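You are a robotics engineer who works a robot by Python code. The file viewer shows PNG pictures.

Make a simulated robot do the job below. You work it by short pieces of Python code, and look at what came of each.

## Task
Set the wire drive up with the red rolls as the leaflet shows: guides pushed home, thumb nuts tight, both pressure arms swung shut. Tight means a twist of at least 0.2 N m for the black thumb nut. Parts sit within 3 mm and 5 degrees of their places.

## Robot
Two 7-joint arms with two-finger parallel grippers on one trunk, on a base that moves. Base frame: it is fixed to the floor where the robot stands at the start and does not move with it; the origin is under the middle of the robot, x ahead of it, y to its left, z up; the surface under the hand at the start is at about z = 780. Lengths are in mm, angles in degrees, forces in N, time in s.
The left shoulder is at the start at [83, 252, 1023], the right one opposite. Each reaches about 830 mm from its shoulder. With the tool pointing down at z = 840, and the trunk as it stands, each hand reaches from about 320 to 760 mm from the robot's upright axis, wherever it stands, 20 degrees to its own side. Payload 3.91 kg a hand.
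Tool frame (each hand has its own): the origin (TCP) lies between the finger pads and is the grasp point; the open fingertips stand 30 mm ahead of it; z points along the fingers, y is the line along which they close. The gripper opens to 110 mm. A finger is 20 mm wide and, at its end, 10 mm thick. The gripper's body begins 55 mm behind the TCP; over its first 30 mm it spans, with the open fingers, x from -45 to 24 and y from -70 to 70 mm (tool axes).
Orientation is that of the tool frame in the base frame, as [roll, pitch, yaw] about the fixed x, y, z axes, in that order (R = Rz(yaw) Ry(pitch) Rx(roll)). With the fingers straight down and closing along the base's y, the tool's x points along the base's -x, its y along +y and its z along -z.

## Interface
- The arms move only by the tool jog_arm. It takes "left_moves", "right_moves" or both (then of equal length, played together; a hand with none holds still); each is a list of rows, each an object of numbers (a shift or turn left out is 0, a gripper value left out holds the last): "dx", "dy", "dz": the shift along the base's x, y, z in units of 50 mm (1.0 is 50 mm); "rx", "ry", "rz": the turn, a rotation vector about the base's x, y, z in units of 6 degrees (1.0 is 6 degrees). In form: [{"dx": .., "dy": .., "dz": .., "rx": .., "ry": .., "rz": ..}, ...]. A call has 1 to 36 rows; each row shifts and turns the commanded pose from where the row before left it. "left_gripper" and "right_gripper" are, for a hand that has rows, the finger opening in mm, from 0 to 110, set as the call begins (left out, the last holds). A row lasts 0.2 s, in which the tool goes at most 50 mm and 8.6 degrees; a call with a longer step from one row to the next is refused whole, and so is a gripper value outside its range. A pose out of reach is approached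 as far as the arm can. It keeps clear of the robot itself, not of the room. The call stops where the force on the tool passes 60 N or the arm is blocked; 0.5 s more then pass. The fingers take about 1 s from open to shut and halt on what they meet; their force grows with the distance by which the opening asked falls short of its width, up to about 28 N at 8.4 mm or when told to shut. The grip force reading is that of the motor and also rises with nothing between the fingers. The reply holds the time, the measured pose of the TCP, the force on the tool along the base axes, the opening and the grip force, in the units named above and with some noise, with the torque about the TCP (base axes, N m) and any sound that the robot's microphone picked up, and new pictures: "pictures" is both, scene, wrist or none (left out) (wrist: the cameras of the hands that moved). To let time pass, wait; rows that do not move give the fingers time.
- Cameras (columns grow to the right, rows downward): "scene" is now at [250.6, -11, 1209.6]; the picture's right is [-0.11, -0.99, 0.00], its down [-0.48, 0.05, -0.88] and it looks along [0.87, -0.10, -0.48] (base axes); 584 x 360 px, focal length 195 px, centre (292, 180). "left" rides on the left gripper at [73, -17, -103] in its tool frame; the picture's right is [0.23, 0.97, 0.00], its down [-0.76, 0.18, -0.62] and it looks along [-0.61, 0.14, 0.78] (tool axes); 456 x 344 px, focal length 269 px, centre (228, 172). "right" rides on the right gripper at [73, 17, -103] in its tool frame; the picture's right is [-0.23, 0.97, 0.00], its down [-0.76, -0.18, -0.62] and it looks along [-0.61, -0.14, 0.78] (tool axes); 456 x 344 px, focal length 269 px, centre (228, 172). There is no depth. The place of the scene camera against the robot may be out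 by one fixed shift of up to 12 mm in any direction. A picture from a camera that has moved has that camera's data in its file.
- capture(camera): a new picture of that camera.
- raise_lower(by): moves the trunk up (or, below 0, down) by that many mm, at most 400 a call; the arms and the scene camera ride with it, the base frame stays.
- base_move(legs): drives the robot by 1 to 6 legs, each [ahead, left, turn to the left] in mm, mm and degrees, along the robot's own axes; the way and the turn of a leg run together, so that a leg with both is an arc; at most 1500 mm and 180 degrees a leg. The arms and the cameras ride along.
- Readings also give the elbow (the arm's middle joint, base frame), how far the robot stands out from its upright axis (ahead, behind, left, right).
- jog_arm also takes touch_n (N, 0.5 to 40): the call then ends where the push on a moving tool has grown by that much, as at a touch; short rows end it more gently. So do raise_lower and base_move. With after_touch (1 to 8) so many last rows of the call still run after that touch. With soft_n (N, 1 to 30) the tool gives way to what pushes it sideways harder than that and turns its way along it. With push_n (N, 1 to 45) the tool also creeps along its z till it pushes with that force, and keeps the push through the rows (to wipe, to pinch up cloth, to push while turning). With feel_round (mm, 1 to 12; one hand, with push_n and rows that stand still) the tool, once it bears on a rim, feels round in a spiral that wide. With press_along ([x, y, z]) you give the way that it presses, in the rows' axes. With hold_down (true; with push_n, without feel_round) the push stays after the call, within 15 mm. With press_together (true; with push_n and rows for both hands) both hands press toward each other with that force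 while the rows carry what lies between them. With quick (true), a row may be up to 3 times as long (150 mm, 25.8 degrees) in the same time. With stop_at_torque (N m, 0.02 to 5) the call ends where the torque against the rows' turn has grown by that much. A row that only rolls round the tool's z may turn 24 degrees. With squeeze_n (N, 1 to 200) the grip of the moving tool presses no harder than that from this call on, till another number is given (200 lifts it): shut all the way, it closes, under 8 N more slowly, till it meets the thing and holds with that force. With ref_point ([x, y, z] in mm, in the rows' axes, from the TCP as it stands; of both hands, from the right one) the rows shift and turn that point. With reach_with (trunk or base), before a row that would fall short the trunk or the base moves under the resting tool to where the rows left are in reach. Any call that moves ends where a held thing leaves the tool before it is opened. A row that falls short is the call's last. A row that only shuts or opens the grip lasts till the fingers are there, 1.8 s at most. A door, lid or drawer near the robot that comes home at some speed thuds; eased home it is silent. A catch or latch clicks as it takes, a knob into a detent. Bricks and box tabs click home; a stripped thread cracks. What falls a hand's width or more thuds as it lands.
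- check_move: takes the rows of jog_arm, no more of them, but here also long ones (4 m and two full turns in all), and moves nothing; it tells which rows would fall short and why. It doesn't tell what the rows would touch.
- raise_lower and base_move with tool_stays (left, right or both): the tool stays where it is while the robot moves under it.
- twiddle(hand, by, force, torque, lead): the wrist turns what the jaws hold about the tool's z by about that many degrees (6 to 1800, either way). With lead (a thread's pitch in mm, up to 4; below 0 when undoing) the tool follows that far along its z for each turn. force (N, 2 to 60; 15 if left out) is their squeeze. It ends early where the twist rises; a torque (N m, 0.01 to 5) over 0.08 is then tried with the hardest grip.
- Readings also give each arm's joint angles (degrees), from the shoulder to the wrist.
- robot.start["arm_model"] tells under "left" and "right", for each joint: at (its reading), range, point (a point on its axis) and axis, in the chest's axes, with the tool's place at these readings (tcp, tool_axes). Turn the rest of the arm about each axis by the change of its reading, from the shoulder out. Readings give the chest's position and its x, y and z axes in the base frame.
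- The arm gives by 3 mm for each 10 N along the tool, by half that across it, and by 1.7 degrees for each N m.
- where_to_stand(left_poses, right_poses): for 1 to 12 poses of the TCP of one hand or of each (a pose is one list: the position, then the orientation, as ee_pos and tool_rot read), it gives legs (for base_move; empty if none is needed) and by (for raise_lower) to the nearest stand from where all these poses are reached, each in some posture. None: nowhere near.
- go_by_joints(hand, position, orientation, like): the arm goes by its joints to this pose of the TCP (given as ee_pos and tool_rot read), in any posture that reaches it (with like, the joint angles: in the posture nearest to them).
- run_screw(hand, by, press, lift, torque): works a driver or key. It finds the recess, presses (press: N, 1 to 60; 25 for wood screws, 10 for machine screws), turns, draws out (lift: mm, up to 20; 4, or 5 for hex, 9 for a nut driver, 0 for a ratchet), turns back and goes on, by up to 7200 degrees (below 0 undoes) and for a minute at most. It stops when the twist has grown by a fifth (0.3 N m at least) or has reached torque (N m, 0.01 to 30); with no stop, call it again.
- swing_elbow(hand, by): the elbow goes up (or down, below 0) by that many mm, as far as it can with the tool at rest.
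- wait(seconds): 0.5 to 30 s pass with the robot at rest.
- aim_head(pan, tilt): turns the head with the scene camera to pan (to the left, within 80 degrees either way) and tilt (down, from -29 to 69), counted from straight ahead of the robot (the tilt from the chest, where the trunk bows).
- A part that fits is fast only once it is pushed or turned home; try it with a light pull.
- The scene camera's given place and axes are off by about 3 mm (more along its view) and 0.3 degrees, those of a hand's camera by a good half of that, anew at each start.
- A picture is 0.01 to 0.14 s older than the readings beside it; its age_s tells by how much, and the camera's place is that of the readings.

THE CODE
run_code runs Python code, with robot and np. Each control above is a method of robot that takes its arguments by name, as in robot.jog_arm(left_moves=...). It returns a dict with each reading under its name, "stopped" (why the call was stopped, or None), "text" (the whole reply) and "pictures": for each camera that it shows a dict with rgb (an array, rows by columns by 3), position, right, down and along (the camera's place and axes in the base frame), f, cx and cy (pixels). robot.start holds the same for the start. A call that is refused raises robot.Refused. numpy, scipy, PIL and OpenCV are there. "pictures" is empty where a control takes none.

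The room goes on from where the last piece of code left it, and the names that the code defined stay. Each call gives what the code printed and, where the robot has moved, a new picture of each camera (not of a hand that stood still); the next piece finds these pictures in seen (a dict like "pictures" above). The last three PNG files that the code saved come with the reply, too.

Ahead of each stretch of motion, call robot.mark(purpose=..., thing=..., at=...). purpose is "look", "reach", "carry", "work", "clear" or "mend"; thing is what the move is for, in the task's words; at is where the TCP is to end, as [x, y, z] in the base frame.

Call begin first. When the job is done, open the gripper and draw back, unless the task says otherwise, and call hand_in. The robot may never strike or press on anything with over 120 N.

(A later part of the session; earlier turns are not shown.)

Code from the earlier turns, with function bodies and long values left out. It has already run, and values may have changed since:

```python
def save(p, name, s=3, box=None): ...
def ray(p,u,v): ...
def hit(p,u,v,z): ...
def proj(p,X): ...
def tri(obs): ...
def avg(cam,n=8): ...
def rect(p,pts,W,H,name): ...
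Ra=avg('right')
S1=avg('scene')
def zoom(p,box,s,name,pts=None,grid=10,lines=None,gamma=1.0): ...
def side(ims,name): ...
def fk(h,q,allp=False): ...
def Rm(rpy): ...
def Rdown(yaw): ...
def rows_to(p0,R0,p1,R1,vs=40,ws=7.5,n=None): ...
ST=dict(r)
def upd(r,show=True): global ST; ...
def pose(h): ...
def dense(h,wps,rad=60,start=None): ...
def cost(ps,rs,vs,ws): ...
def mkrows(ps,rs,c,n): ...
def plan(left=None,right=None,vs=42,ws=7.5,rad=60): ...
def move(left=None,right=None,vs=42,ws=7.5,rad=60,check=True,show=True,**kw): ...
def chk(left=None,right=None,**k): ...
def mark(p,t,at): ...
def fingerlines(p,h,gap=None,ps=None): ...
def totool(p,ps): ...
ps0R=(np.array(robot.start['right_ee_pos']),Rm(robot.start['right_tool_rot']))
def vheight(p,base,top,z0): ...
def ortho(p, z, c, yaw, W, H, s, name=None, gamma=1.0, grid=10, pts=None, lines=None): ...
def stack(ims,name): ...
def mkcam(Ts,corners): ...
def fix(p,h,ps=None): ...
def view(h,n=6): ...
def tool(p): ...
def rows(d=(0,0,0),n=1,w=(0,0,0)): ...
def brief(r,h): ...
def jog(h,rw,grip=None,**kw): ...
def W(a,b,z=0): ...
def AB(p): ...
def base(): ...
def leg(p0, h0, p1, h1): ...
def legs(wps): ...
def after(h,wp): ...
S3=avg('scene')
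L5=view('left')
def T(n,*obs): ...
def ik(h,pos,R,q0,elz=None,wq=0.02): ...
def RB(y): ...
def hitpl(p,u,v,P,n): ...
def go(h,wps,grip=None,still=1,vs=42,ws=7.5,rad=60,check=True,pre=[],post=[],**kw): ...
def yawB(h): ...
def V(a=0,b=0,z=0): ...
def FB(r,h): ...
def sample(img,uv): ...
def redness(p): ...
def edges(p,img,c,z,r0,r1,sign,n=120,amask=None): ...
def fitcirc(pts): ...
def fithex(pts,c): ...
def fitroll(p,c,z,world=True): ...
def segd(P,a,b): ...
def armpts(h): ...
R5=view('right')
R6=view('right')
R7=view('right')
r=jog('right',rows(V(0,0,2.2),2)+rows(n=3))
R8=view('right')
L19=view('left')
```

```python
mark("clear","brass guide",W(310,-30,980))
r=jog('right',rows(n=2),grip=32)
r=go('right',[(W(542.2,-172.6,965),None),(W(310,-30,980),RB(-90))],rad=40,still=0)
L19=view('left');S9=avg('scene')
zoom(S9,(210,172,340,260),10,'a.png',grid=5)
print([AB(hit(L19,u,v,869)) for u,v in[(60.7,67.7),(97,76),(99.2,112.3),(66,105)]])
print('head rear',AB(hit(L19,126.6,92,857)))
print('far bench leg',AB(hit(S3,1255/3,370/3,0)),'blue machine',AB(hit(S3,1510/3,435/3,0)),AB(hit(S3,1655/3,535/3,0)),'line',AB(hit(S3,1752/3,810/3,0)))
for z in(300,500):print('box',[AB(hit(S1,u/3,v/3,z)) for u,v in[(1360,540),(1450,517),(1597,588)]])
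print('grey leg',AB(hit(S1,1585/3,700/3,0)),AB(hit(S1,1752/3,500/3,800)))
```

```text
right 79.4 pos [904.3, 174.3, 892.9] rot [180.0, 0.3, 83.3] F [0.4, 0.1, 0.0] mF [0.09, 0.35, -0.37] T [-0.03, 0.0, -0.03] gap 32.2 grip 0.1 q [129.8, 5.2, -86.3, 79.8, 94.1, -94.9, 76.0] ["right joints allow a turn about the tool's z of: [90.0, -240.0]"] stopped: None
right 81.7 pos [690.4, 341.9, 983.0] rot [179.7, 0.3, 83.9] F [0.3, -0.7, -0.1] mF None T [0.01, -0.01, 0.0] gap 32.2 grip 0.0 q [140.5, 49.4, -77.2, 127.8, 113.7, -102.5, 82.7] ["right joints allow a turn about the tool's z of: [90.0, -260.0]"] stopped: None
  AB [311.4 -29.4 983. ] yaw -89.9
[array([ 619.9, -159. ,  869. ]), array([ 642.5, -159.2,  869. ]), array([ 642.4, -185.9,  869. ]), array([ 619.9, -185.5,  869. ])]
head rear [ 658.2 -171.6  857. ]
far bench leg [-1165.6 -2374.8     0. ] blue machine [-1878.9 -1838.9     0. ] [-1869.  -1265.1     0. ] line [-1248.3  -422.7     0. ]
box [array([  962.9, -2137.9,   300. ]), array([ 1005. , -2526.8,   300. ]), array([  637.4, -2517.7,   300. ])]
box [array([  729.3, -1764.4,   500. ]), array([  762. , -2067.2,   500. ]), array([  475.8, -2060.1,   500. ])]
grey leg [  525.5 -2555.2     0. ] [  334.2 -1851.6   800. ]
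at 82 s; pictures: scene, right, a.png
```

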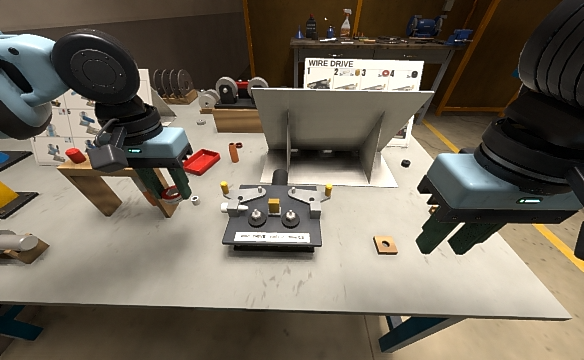

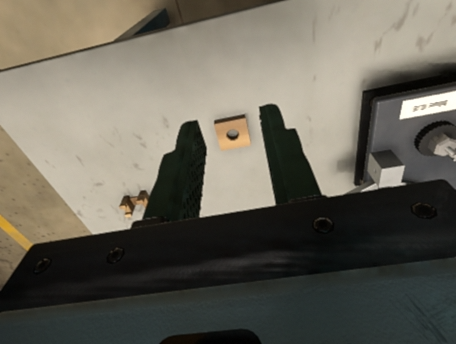

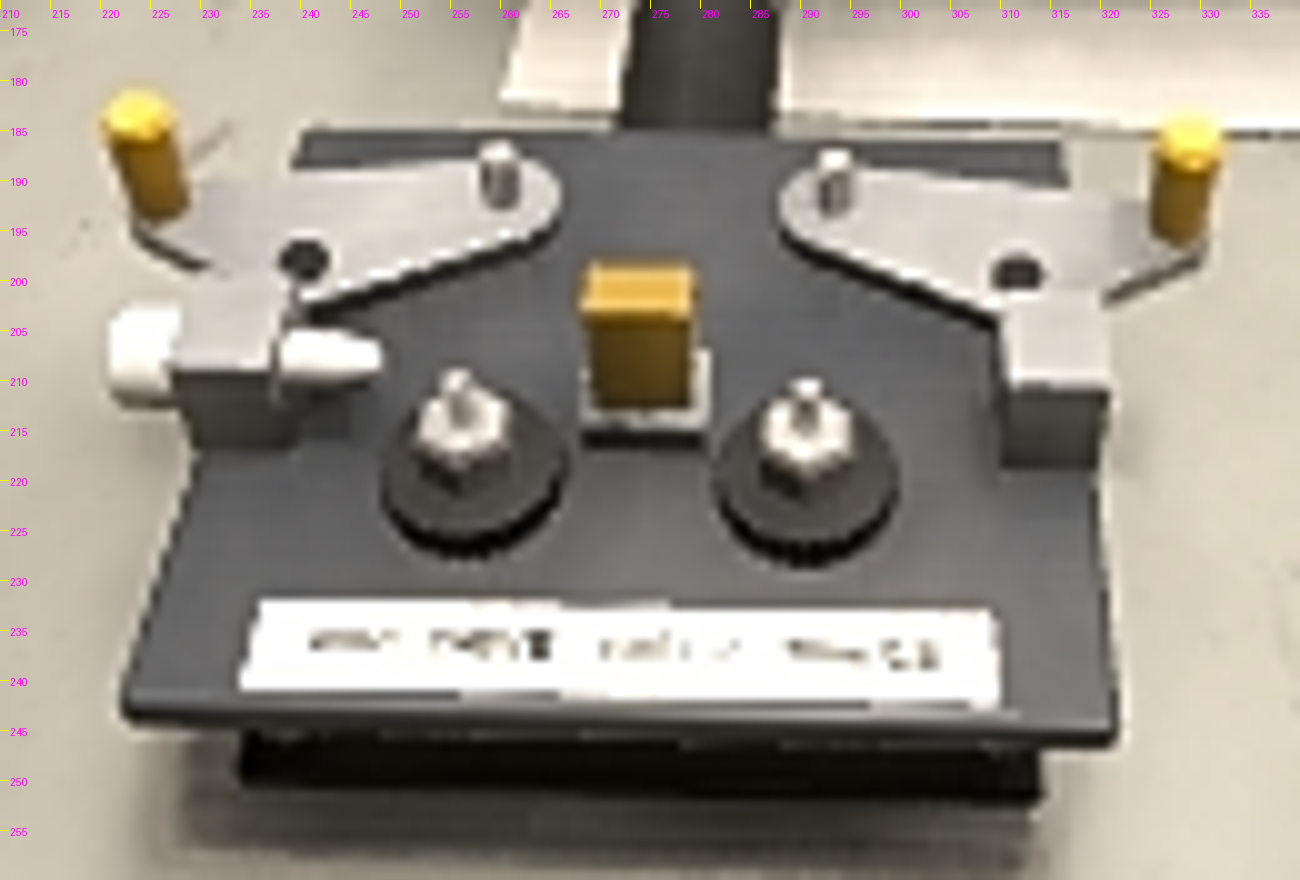

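```python
mark("work","white inlet guide",W(687,-172.5,882))
r=go('left',[(W(697,-172.5,905),RB(-90.3)),(W(694,-172.5,882),None)],vs=25,rad=20,still=0)
L20=view('left')
r=jog('left',rows(V(-19,0,0),8)+rows(n=3));print(AB(pose('left')[0]),FB(r,'left'))
L21=view('left')
stack([zoom(p,(60,55,270,175),6,None,gamma=0.8) for p in(L20,L21)],'a.png')
```

```text
left 83.2 pos [1054.4, 157.8, 881.9] rot [180.0, 0.1, 83.4] F [-0.2, -0.5, -0.4] mF None T [0.0, 0.0, 0.03] gap 38.8 grip 28.1 q [145.9, 37.9, -109.6, 101.6, 105.1, -80.9, 58.6] ["left joints allow a turn about the tool's z of: [230.0, -120.0]"] stopped: None
  AB [ 693.3 -172.7  881.9] yaw -90.4
left 85.5 pos [1046.5, 158.4, 882.7] rot [178.3, 0.0, 83.6] F [25.2, 0.4, 1.7] mF [24.59, -0.31, 1.42] T [-0.03, -0.55, -0.13] gap 38.7 grip 28.2 q [145.6, 35.5, -109.3, 100.6, 104.9, -82.1, 60.1] ["left joints allow a turn about the tool's z of: [230.0, -120.0]"] stopped: None
[ 685.4 -173.   882.7] [24.5  2.4  1.4]
at 86 s; pictures: scene, left, a.png
```

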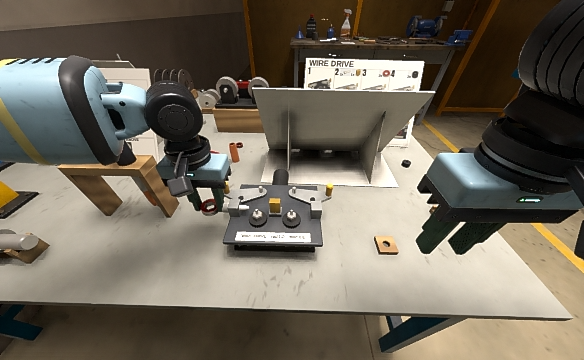

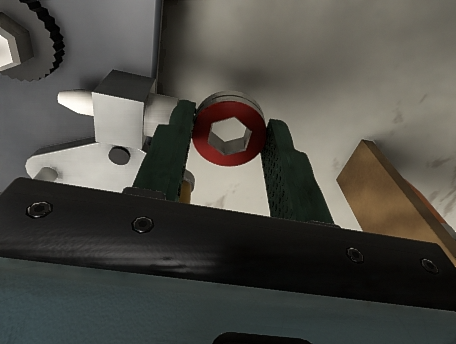

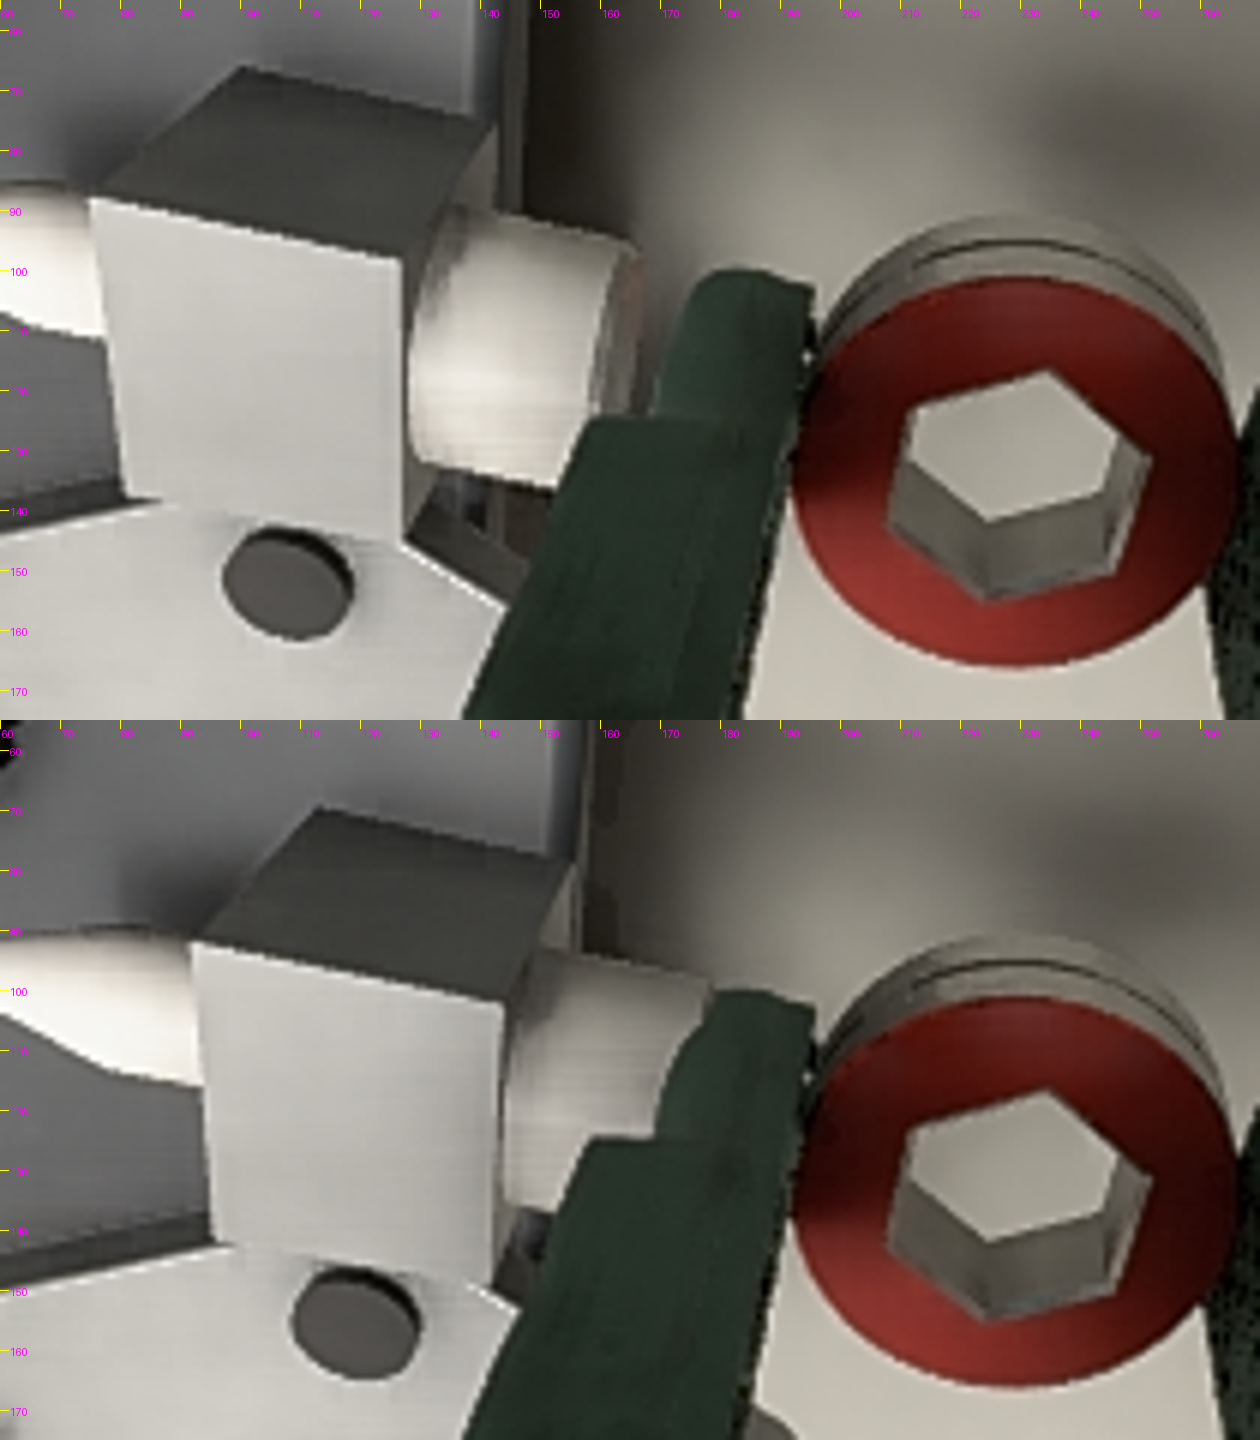

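```python
mark("carry","red roll",W(579,-152,883))
r=jog('left',rows(V(16,0,0),2))
r=go('left',[(W(691,-172.5,932),RB(-90.3)),(W(581,-171,930),None)],vs=30,rad=25)
L22=view('left');zoom(L22,(100,20,400,180),5,'a.png',grid=5,gamma=0.8)
fitroll(tool(L22),(0,0),20,False)
```

```text
left 86.5 pos [1050.6, 158.2, 882.3] rot [-180.0, 0.1, 83.4] F [0.1, 1.0, -1.1] mF None T [0.01, 0.02, 0.02] gap 38.7 grip 28.0 q [145.3, 37.5, -108.9, 101.4, 104.8, -81.2, 59.0] ["left joints allow a turn about the tool's z of: [230.0, -120.0]"] stopped: None
left 88.3 pos [943.1, 169.9, 930.2] rot [179.9, 0.1, 83.4] F [-0.9, 0.2, -0.7] mF None T [-0.01, 0.0, 0.01] gap 38.7 grip 27.6 q [148.0, 21.2, -104.6, 92.4, 111.4, -83.8, 66.2] ["left joints allow a turn about the tool's z of: [240.0, -120.0]"] stopped: None
  AB [ 581.4 -172.8  930.2] yaw -90.4
z 20 circle [-0.58, -0.15, 19.89] e 0.14 hex [-0.99, 0.13, 10.77] vertex(tool) 0.3 e 0.07
at 88 s; pictures: scene, left, a.png
```

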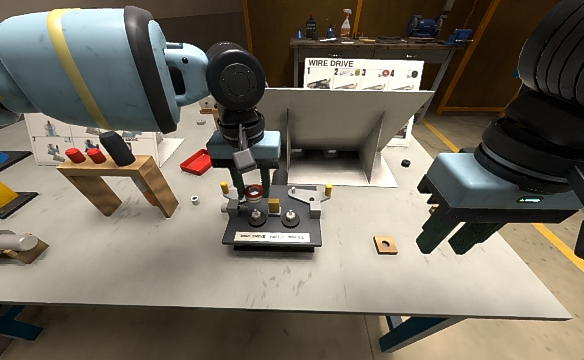

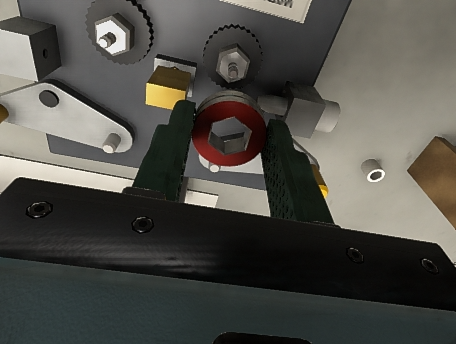

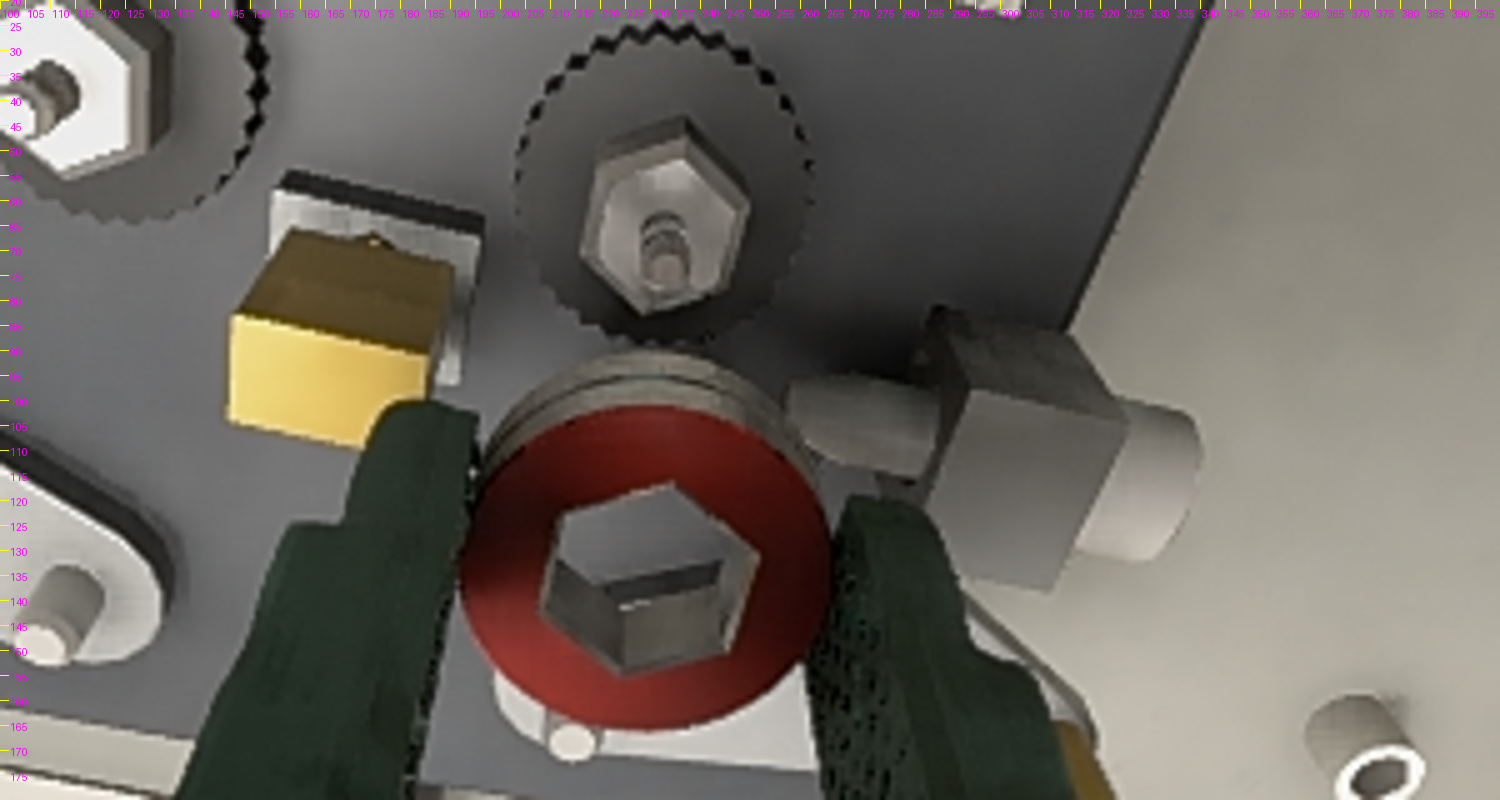

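```python
T('stud L',(L22,233.2,74.2),(L5,151.6,130.8))
T('hex v',(L22,236.4,51.5),(L5,154,115.8))
T('hex base v',(L22,237,43),(L5,156.3,108.6))
T('pin L',(L22,214.4,168.5),(L5,160.2,184.5));T('pin R',(L22,108.3,149),(L5,89.5,177.2))
def hexl(R,a0=90,c=(0,0)): return [(c[0]+R*np.cos(np.radians(a0+60*i)),c[1]+R*np.sin(np.radians(a0+60*i))) for i in range(7)]
def circ(R,c=(0,0)): return [(c[0]+R*np.cos(t),c[1]+R*np.sin(t)) for t in np.linspace(0,2*np.pi,60)]
side([ortho(p,862.5,W(579,-152)[:2],-6.25,40,40,13,gamma=0.8,grid=5,lines=[hexl(9.5)]) for p in(L22,L5,R5)],'a.png')
side([ortho(p,850,W(579,-152)[:2],-6.25,50,50,10,gamma=0.8,grid=5,lines=[circ(20)]) for p in(L22,L5,R5)],'b.png')
```

```text
stud L [ 579.  -152.3  875.6] [[0.1, 0.1], [-0.0, -0.1]]
hex v [ 578.9 -142.9  862.8] [[0.0, 0.1], [-0.0, -0.0]]
hex base v [ 579.  -140.6  851.8] [[-0.0, -0.1], [0.0, 0.0]]
pin L [ 582.9 -232.3  863.7] [[-0.0, -0.2], [0.0, 0.1]]
pin R [ 499.6 -234.8  860.3] [[0.1, 0.2], [-0.1, -0.2]]
at 88 s; pictures: a.png, b.png
```

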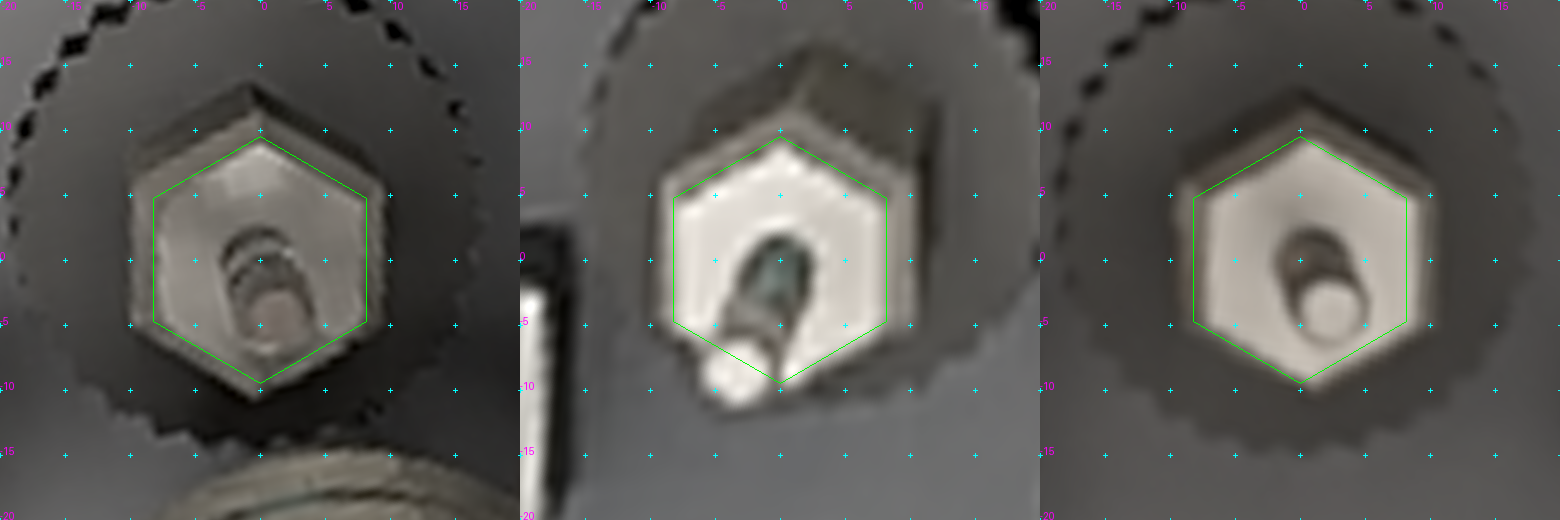

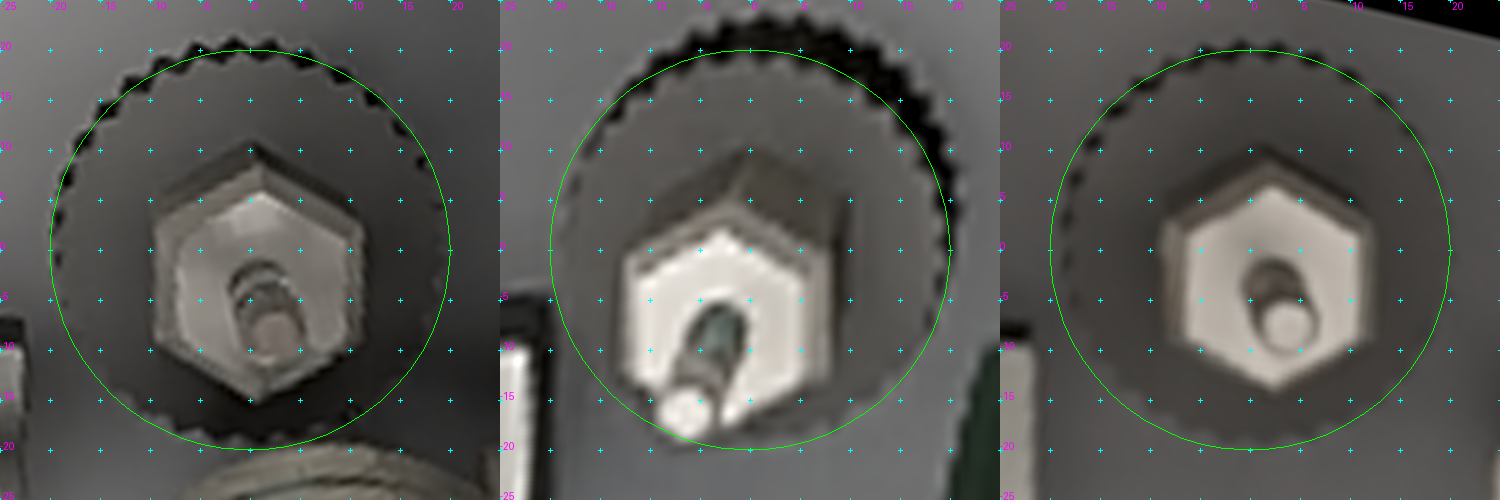

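```python
r=go('left',[(W(578.9,-151.6,922),RB(-90.5)),(W(578.9,-151.6,898),None)],vs=14,rad=6)
L23=view('left')
side([ortho(L23,876,W(578.9,-152.3)[:2],-6.25,50,50,14,gamma=0.6,grid=5,lines=[circ(2.5)]),ortho(L23,851,W(578.9,-152.3)[:2],-6.25,50,50,14,gamma=0.6,grid=5,lines=[circ(19.5)])],'a.png')
x,hx=fitroll(L23,W(579,-152),pose('left')[0][2]-20)
```

```text
left 89.6 pos [943.9, 191.9, 898.7] rot [179.9, -0.4, 83.3] F [0.7, 0.1, -1.7] mF None T [-0.01, -0.03, 0.02] gap 38.7 grip 27.9 q [146.5, 22.3, -106.5, 98.5, 109.5, -79.9, 70.5] ["left joints allow a turn about the tool's z of: [240.0, -120.0]"] stopped: None
  AB [ 579.8 -150.9  898.7] yaw -90.5
z 878.7 circle [ 579.8 -151.5  878.7] R 19.90 e 0.14 hex [ 579.8 -151.7  878.7] AF 21.44 vertex(bench) 29.5 e 0.07
at 90 s; pictures: scene, left, a.png
```

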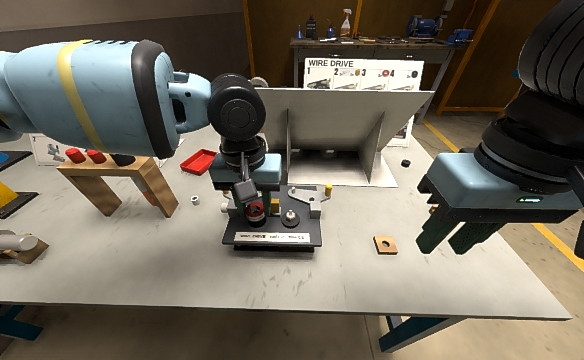

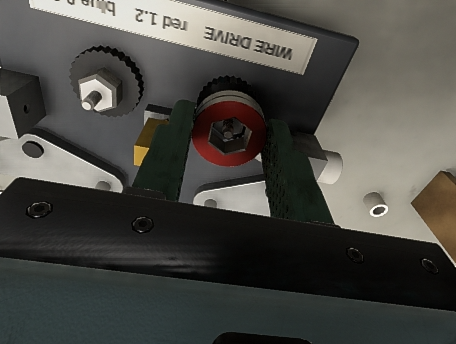

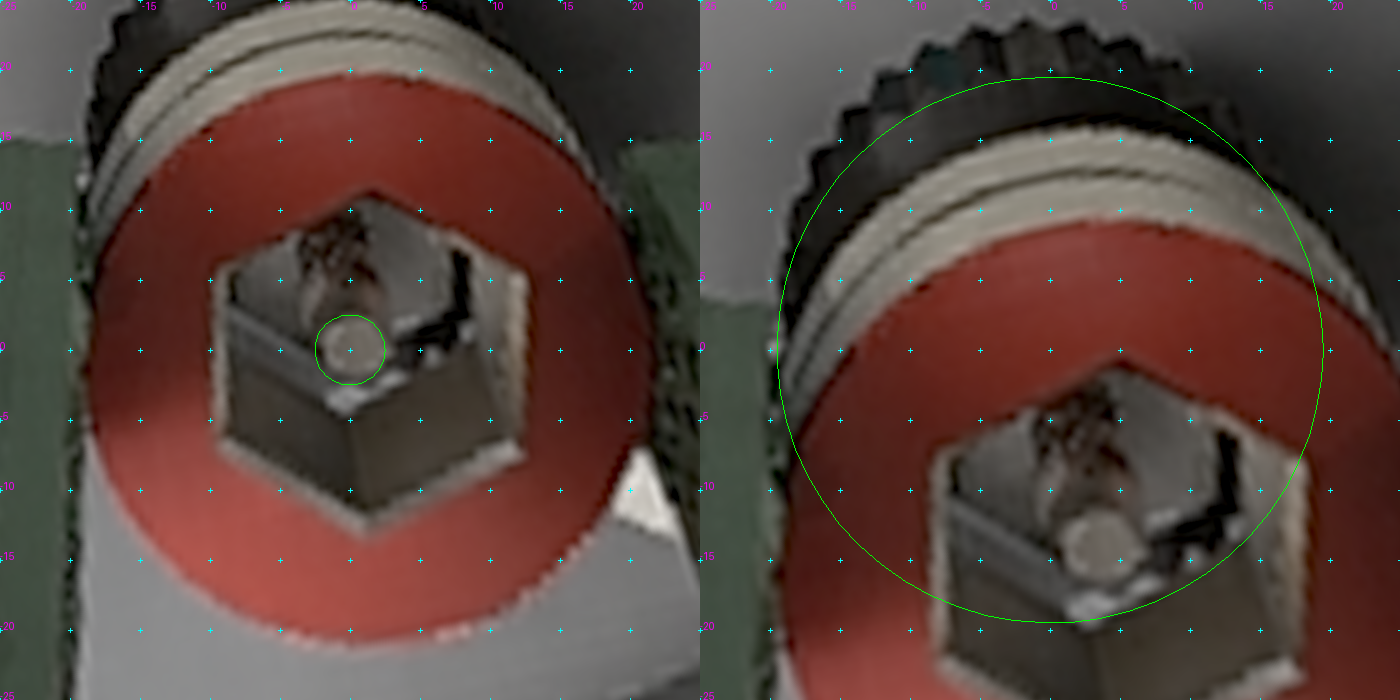

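```python
r=jog('left',rows(V(-0.7,-0.7,-2),1)+rows(V(0,0,-17),9)+rows(n=2),touch_n=8);print(AB(pose('left')[0]),FB(r,'left'))
L24=view('left');zoom(L24,(130,70,330,190),6,'a.png',gamma=0.6)
fitroll(tool(L24),(0,0),20,False)
```

```text
left 92.5 pos [943.1, 192.8, 882.6] rot [179.9, -0.4, 83.3] F [-0.1, 0.0, 0.9] mF [0.79, 0.09, 7.84] T [-0.01, 0.03, -0.01] gap 38.7 grip 28.4 q [145.0, 22.2, -107.0, 98.9, 107.9, -78.9, 71.0] ["left joints allow a turn about the tool's z of: [240.0, -120.0]", "stopped in row 12 (left hand): the force on the tool changed by as much as was asked; the commanded pose now lies on the row's line, as far along as the tool got"] stopped: stopped in row 12 (left hand): the force on the tool changed by as much as was asked; the commanded pose now lies on the row's line, as far along as the tool got
[ 578.9 -150.1  882.6] [0.8 0.2 7.8]
z 20 circle [-0.77, -0.01, 20.0] e 0.15 hex [-0.98, 0.1, 10.78] vertex(tool) 59.9 e 0.06
at 92 s; pictures: scene, left, a.png
```

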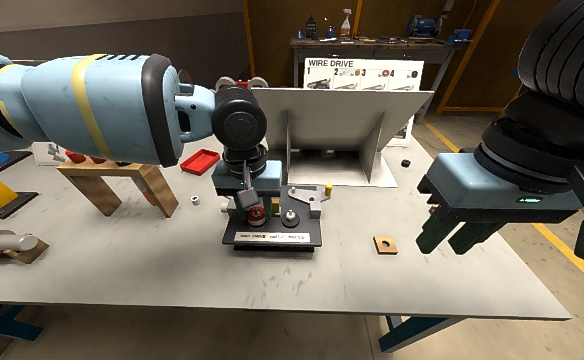

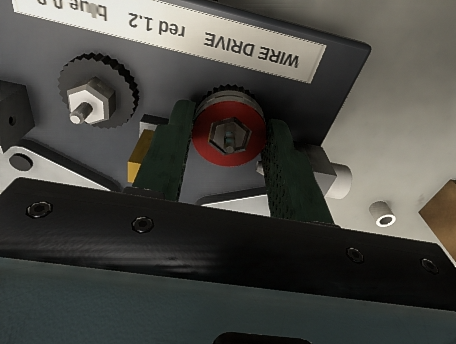

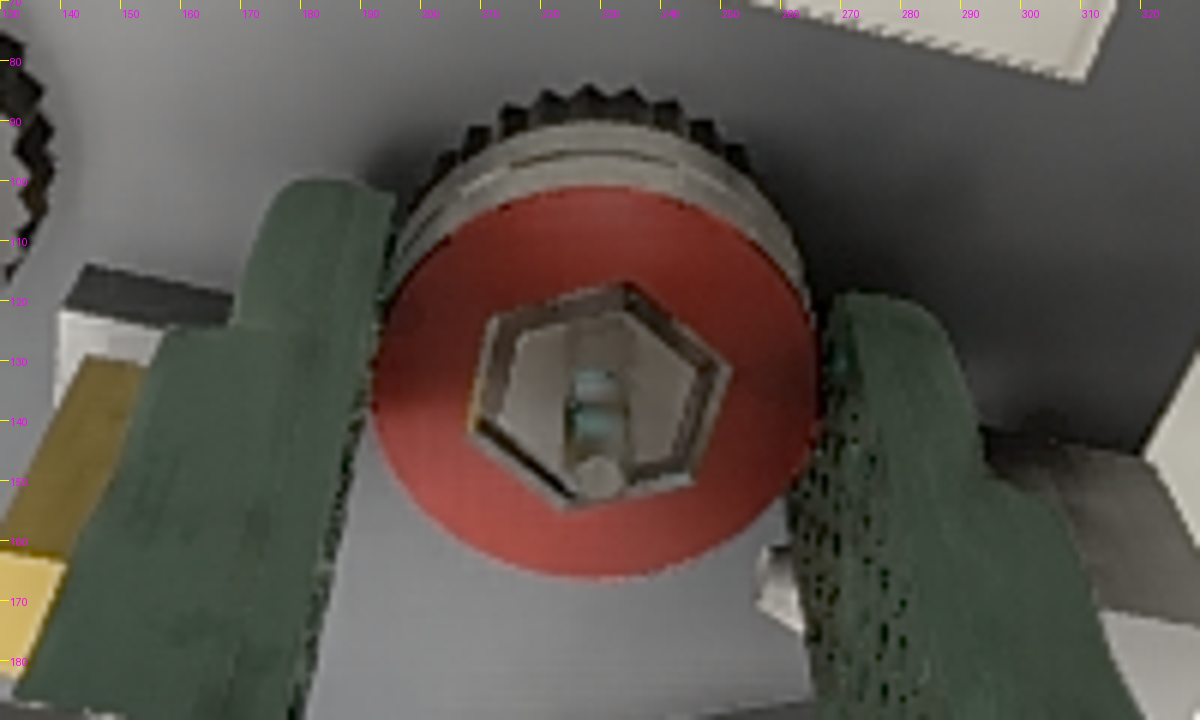

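```python
mark("clear","red roll",W(690,-25,985))
r=jog('left',rows(n=2),grip=49)
r=go('left',[(W(579,-150,955),None),(W(690,-25,985),RB(-90))],rad=35,still=0)
WORK=base();print(WORK)
Rf=fix(Ra,'right',ps0R)
items={'redA':(125.5,220.5,793),'nutB':(58,171.5,795),'whiteA':(165,144.3,793),'blue':(33,108.5,793),'fix1':(58,103,783),'fix2':(115,96,783),'fixtop':(85,138.5,830),'wood':(131,201,790),'edge1':(0,153,781),'edge2':(53.5,221.5,781),'leafbase':(197,40,781),'leafbase2':(211,214,781),'leaftop':(218.3,111.7,1040)}
for k,(u,v,z) in items.items():print(k,AB(hit(Rf,u,v,z)))
T('neck collar',(Rf,19,164),(S1,1490/3,607/3))
print('neck tip',AB(hit(S1,1528/3,547/3,905)))
for nm,(u,v,z) in list(items.items())[:1]:
    X=hit(Rf,u,v,z)
    print(robot.where_to_stand(left_poses=[[float(X[0]),float(X[1]),813.,180,0,173.75]])['text'])
```

```text
left 93.2 pos [943.1, 192.8, 882.6] rot [179.9, -0.4, 83.3] F [0.0, -0.4, 0.0] mF [-0.03, -0.24, 0.17] T [-0.02, 0.02, -0.01] gap 48.8 grip 0.0 q [145.0, 22.2, -107.0, 98.9, 107.9, -78.9, 71.0] ["left joints allow a turn about the tool's z of: [240.0, -120.0]"] stopped: None
left 95.0 pos [1066.3, 303.3, 986.3] rot [-179.8, 0.2, 83.9] F [-1.0, 0.3, 0.3] mF None T [-0.01, 0.02, 0.0] gap 48.8 grip 0.1 q [153.8, 48.1, -92.0, 126.7, 117.4, -94.0, 78.6] ["left joints allow a turn about the tool's z of: [260.0, -100.0]"] stopped: None
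  AB [689.3 -26.8 986.3] yaw -89.9
(array([500.2, 351.2]), -89.15)
redA [  435.7 -1004.    793. ]
nutB [  262.  -1091.8   795. ]
whiteA [ 222.6 -842.4  793. ]
blue [  117.5 -1063.4   793. ]
fix1 [  116.5 -1019.3   783. ]
fix2 [ 116.1 -909.   783. ]
fixtop [ 170.5 -971.6  830. ]
wood [ 372.6 -967.9  790. ]
edge1 [  209.4 -1201.3   781. ]
edge2 [  429.8 -1202.6   781. ]
leafbase [  41.8 -742.6  781. ]
leafbase2 [ 450.5 -785.4  781. ]
leaftop [  46.2 -701.  1040. ]
neck collar [  180.5 -1081.4   872.5] [[-0.9, -1.6], [-1.1, -0.9]]
neck tip [  209.9 -1149.6   905. ]
legs: [[975.0, -750.0, 0.0]]
by: 0.0
at 95 s; pictures: scene, left
```

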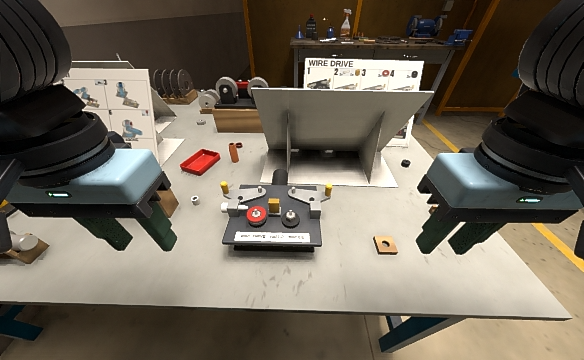

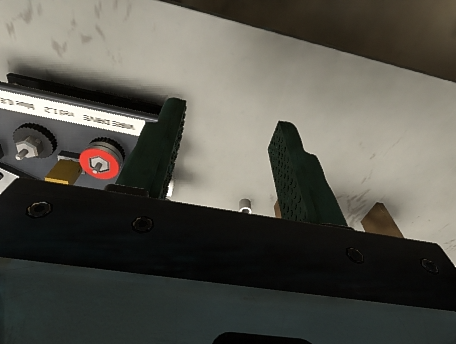

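```python
S10=avg('scene');zoom(S10,(140,60,280,180),9,'a.png',grid=10)
print(AB(hit(S10,201.3,122.3,793)))
zoom(S1,(430,130,584,290),6,'b.png',grid=10,gamma=0.5)
zoom(S3,(240,0,584,240),4,'c.png',grid=20,gamma=0.6)
print(ST['stands out'])
```

```text
[ 923.9 -709.5  793. ]
[426.0, 318.0, 544.0, 555.0]
at 95 s; pictures: a.png, b.png, c.png
```

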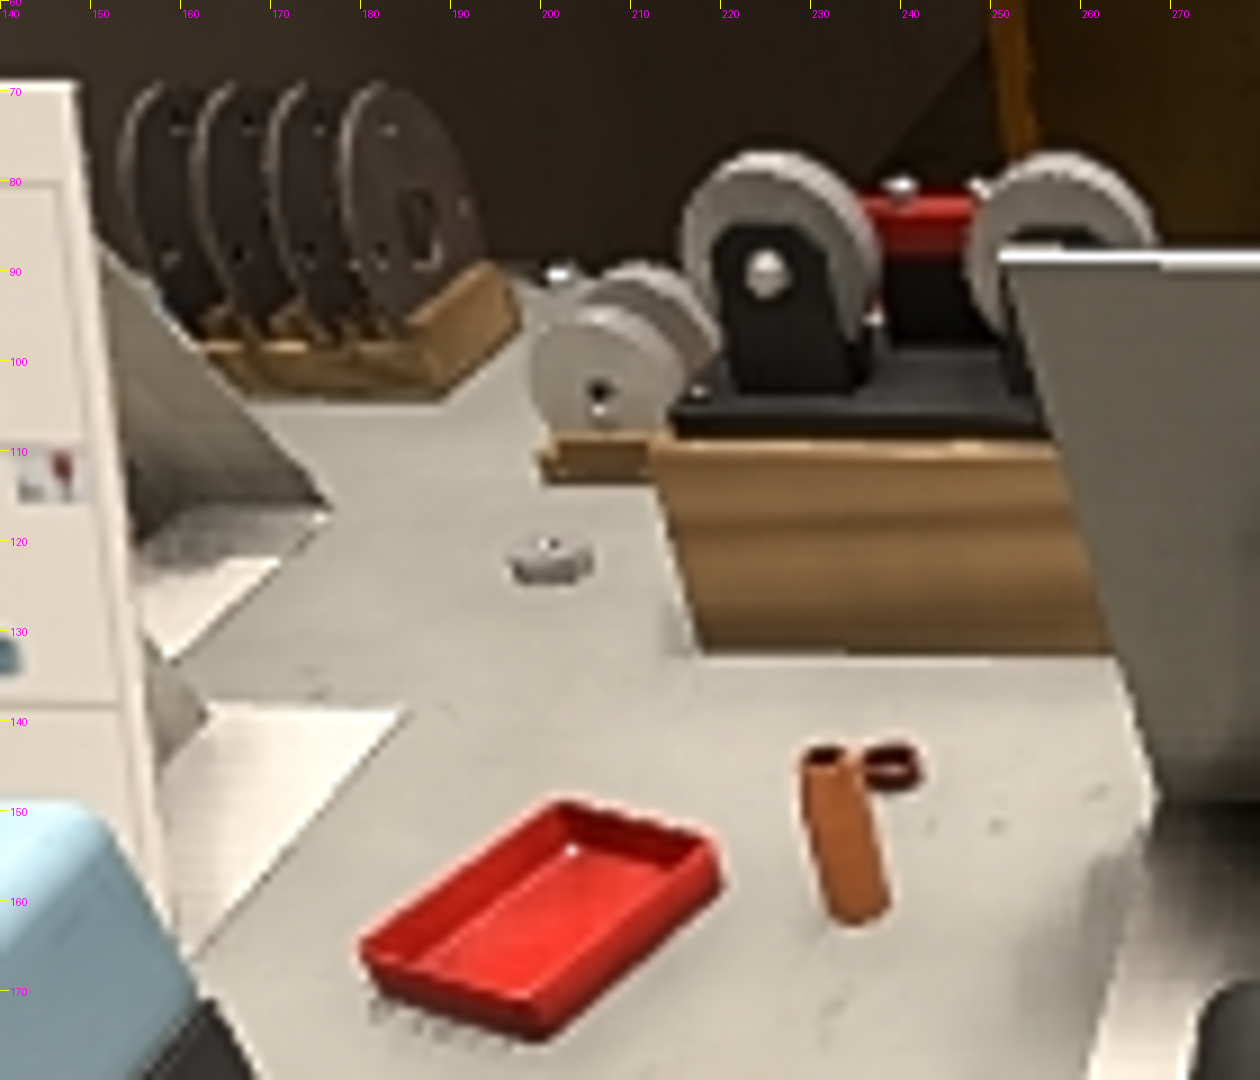

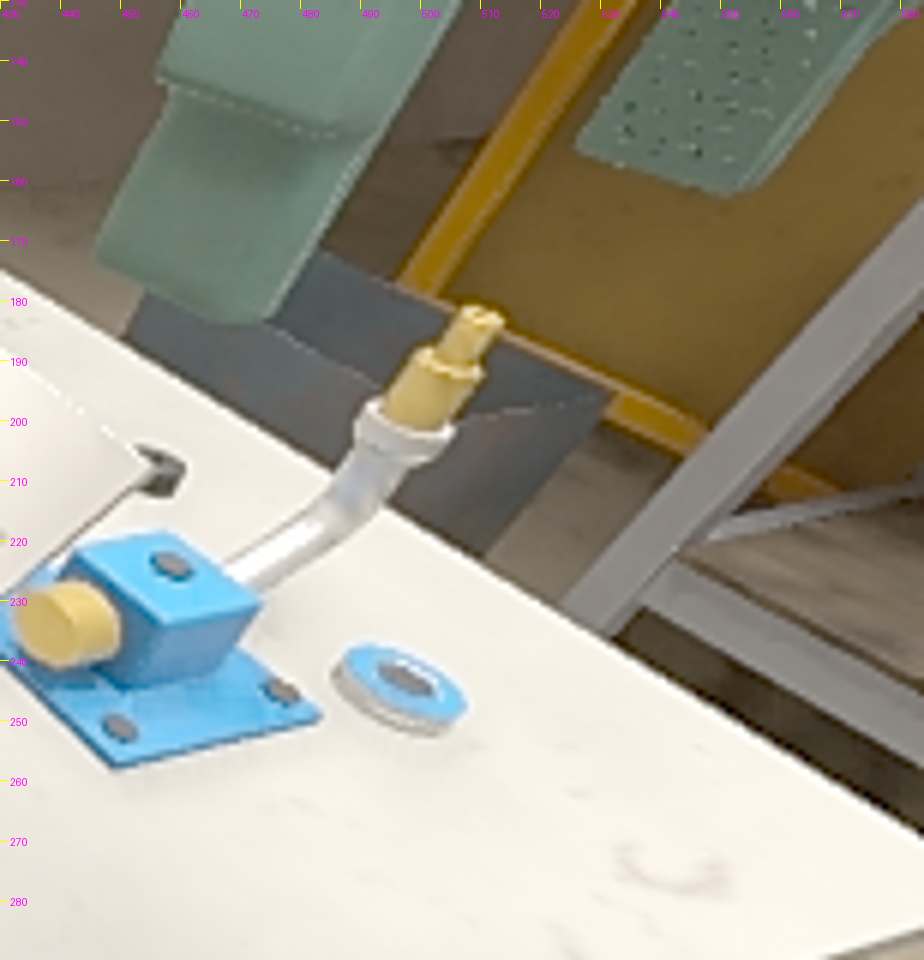

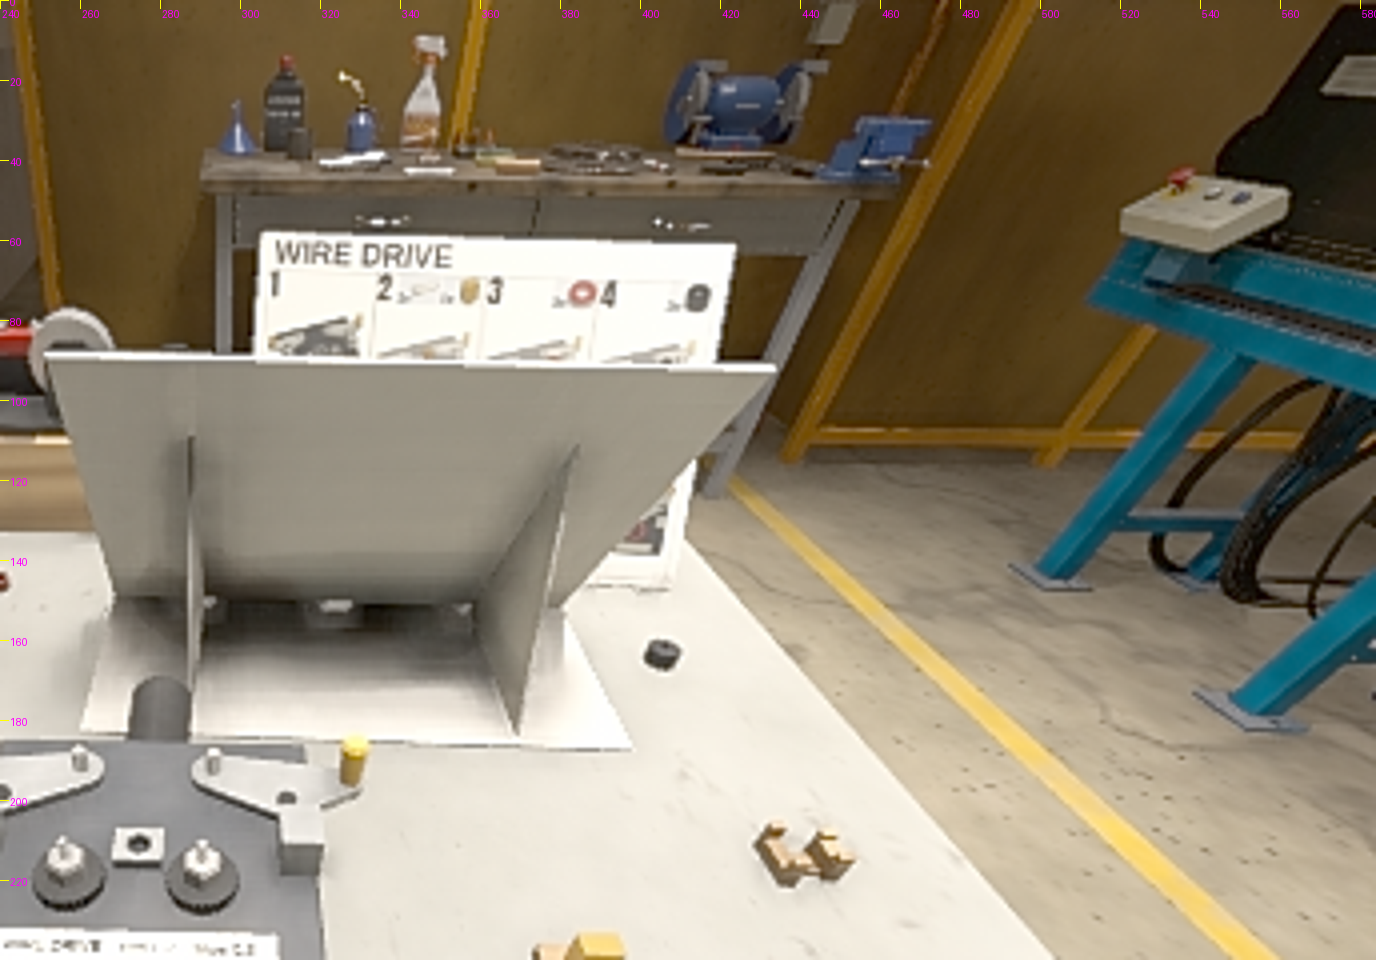

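```python
wps=[(0,440,-90),(-440,0,0),(-440,-1200,0),(0,-1640,90),(390,-1565,90)]
print(legs(wps))
mark("reach","red roll",after('right',wps[-1]))
r=upd(robot.base_move(legs=legs(wps)));print(base())
S11=avg('scene');L25=view('left');R9=view('right')
zoom(S11,(0,0,584,360),3,'a.png',grid=50);zoom(L25,(0,0,456,250),3,'b.png',grid=20);zoom(R9,(0,0,456,250),3,'c.png',grid=20)
```

```text
[[-92.4623189949278, -499.56658502767067, -0.8499999999999943], [-7.398886400486525e-14, -691.1503837897545, 90.0], [0.0, -1200.0, 0.0], [7.398886400486525e-14, -691.1503837897545, 90.0], [75.00000000000003, -390.0, 0.0]]
time_s: 126.1 | left_ee_pos: [436.0, -776.6, 984.8] | left_tool_rot: [-179.9, -0.1, -96.0] | left_contact_force: [-0.5, -0.1, -1.0] | left_ft_torque: [0.0, 0.02, 0.0] | left_finger_gap: 48.8 | left_grasp_force: 0.0 | left_joint angles: [153.7, 47.9, -92.1, 126.5, 117.4, -94.0, 78.6] | right_ee_pos: [813.2, -813.2, 983.4] | right_tool_rot: [179.8, 0.2, -95.9] | right_contact_force: [-0.8, 0.1, -0.1] | right_ft_torque: [-0.01, -0.01, -0.02] | right_finger_gap: 32.2 | right_grasp_force: 0.1 | right_joint angles: [140.5, 49.3, -77.1, 127.6, 113.7, -102.6, 82.7] | robot x, y, heading: [584.4, -1170.9, 84.6] | chest position: [589.3, -1105.8, 1032.2] | cut short: leg 2, 4 | stopped: None
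(array([  370.8, -1544.7]), 90.85)
at 126 s; pictures: scene, right, left, a.png, b.png, c.png
```

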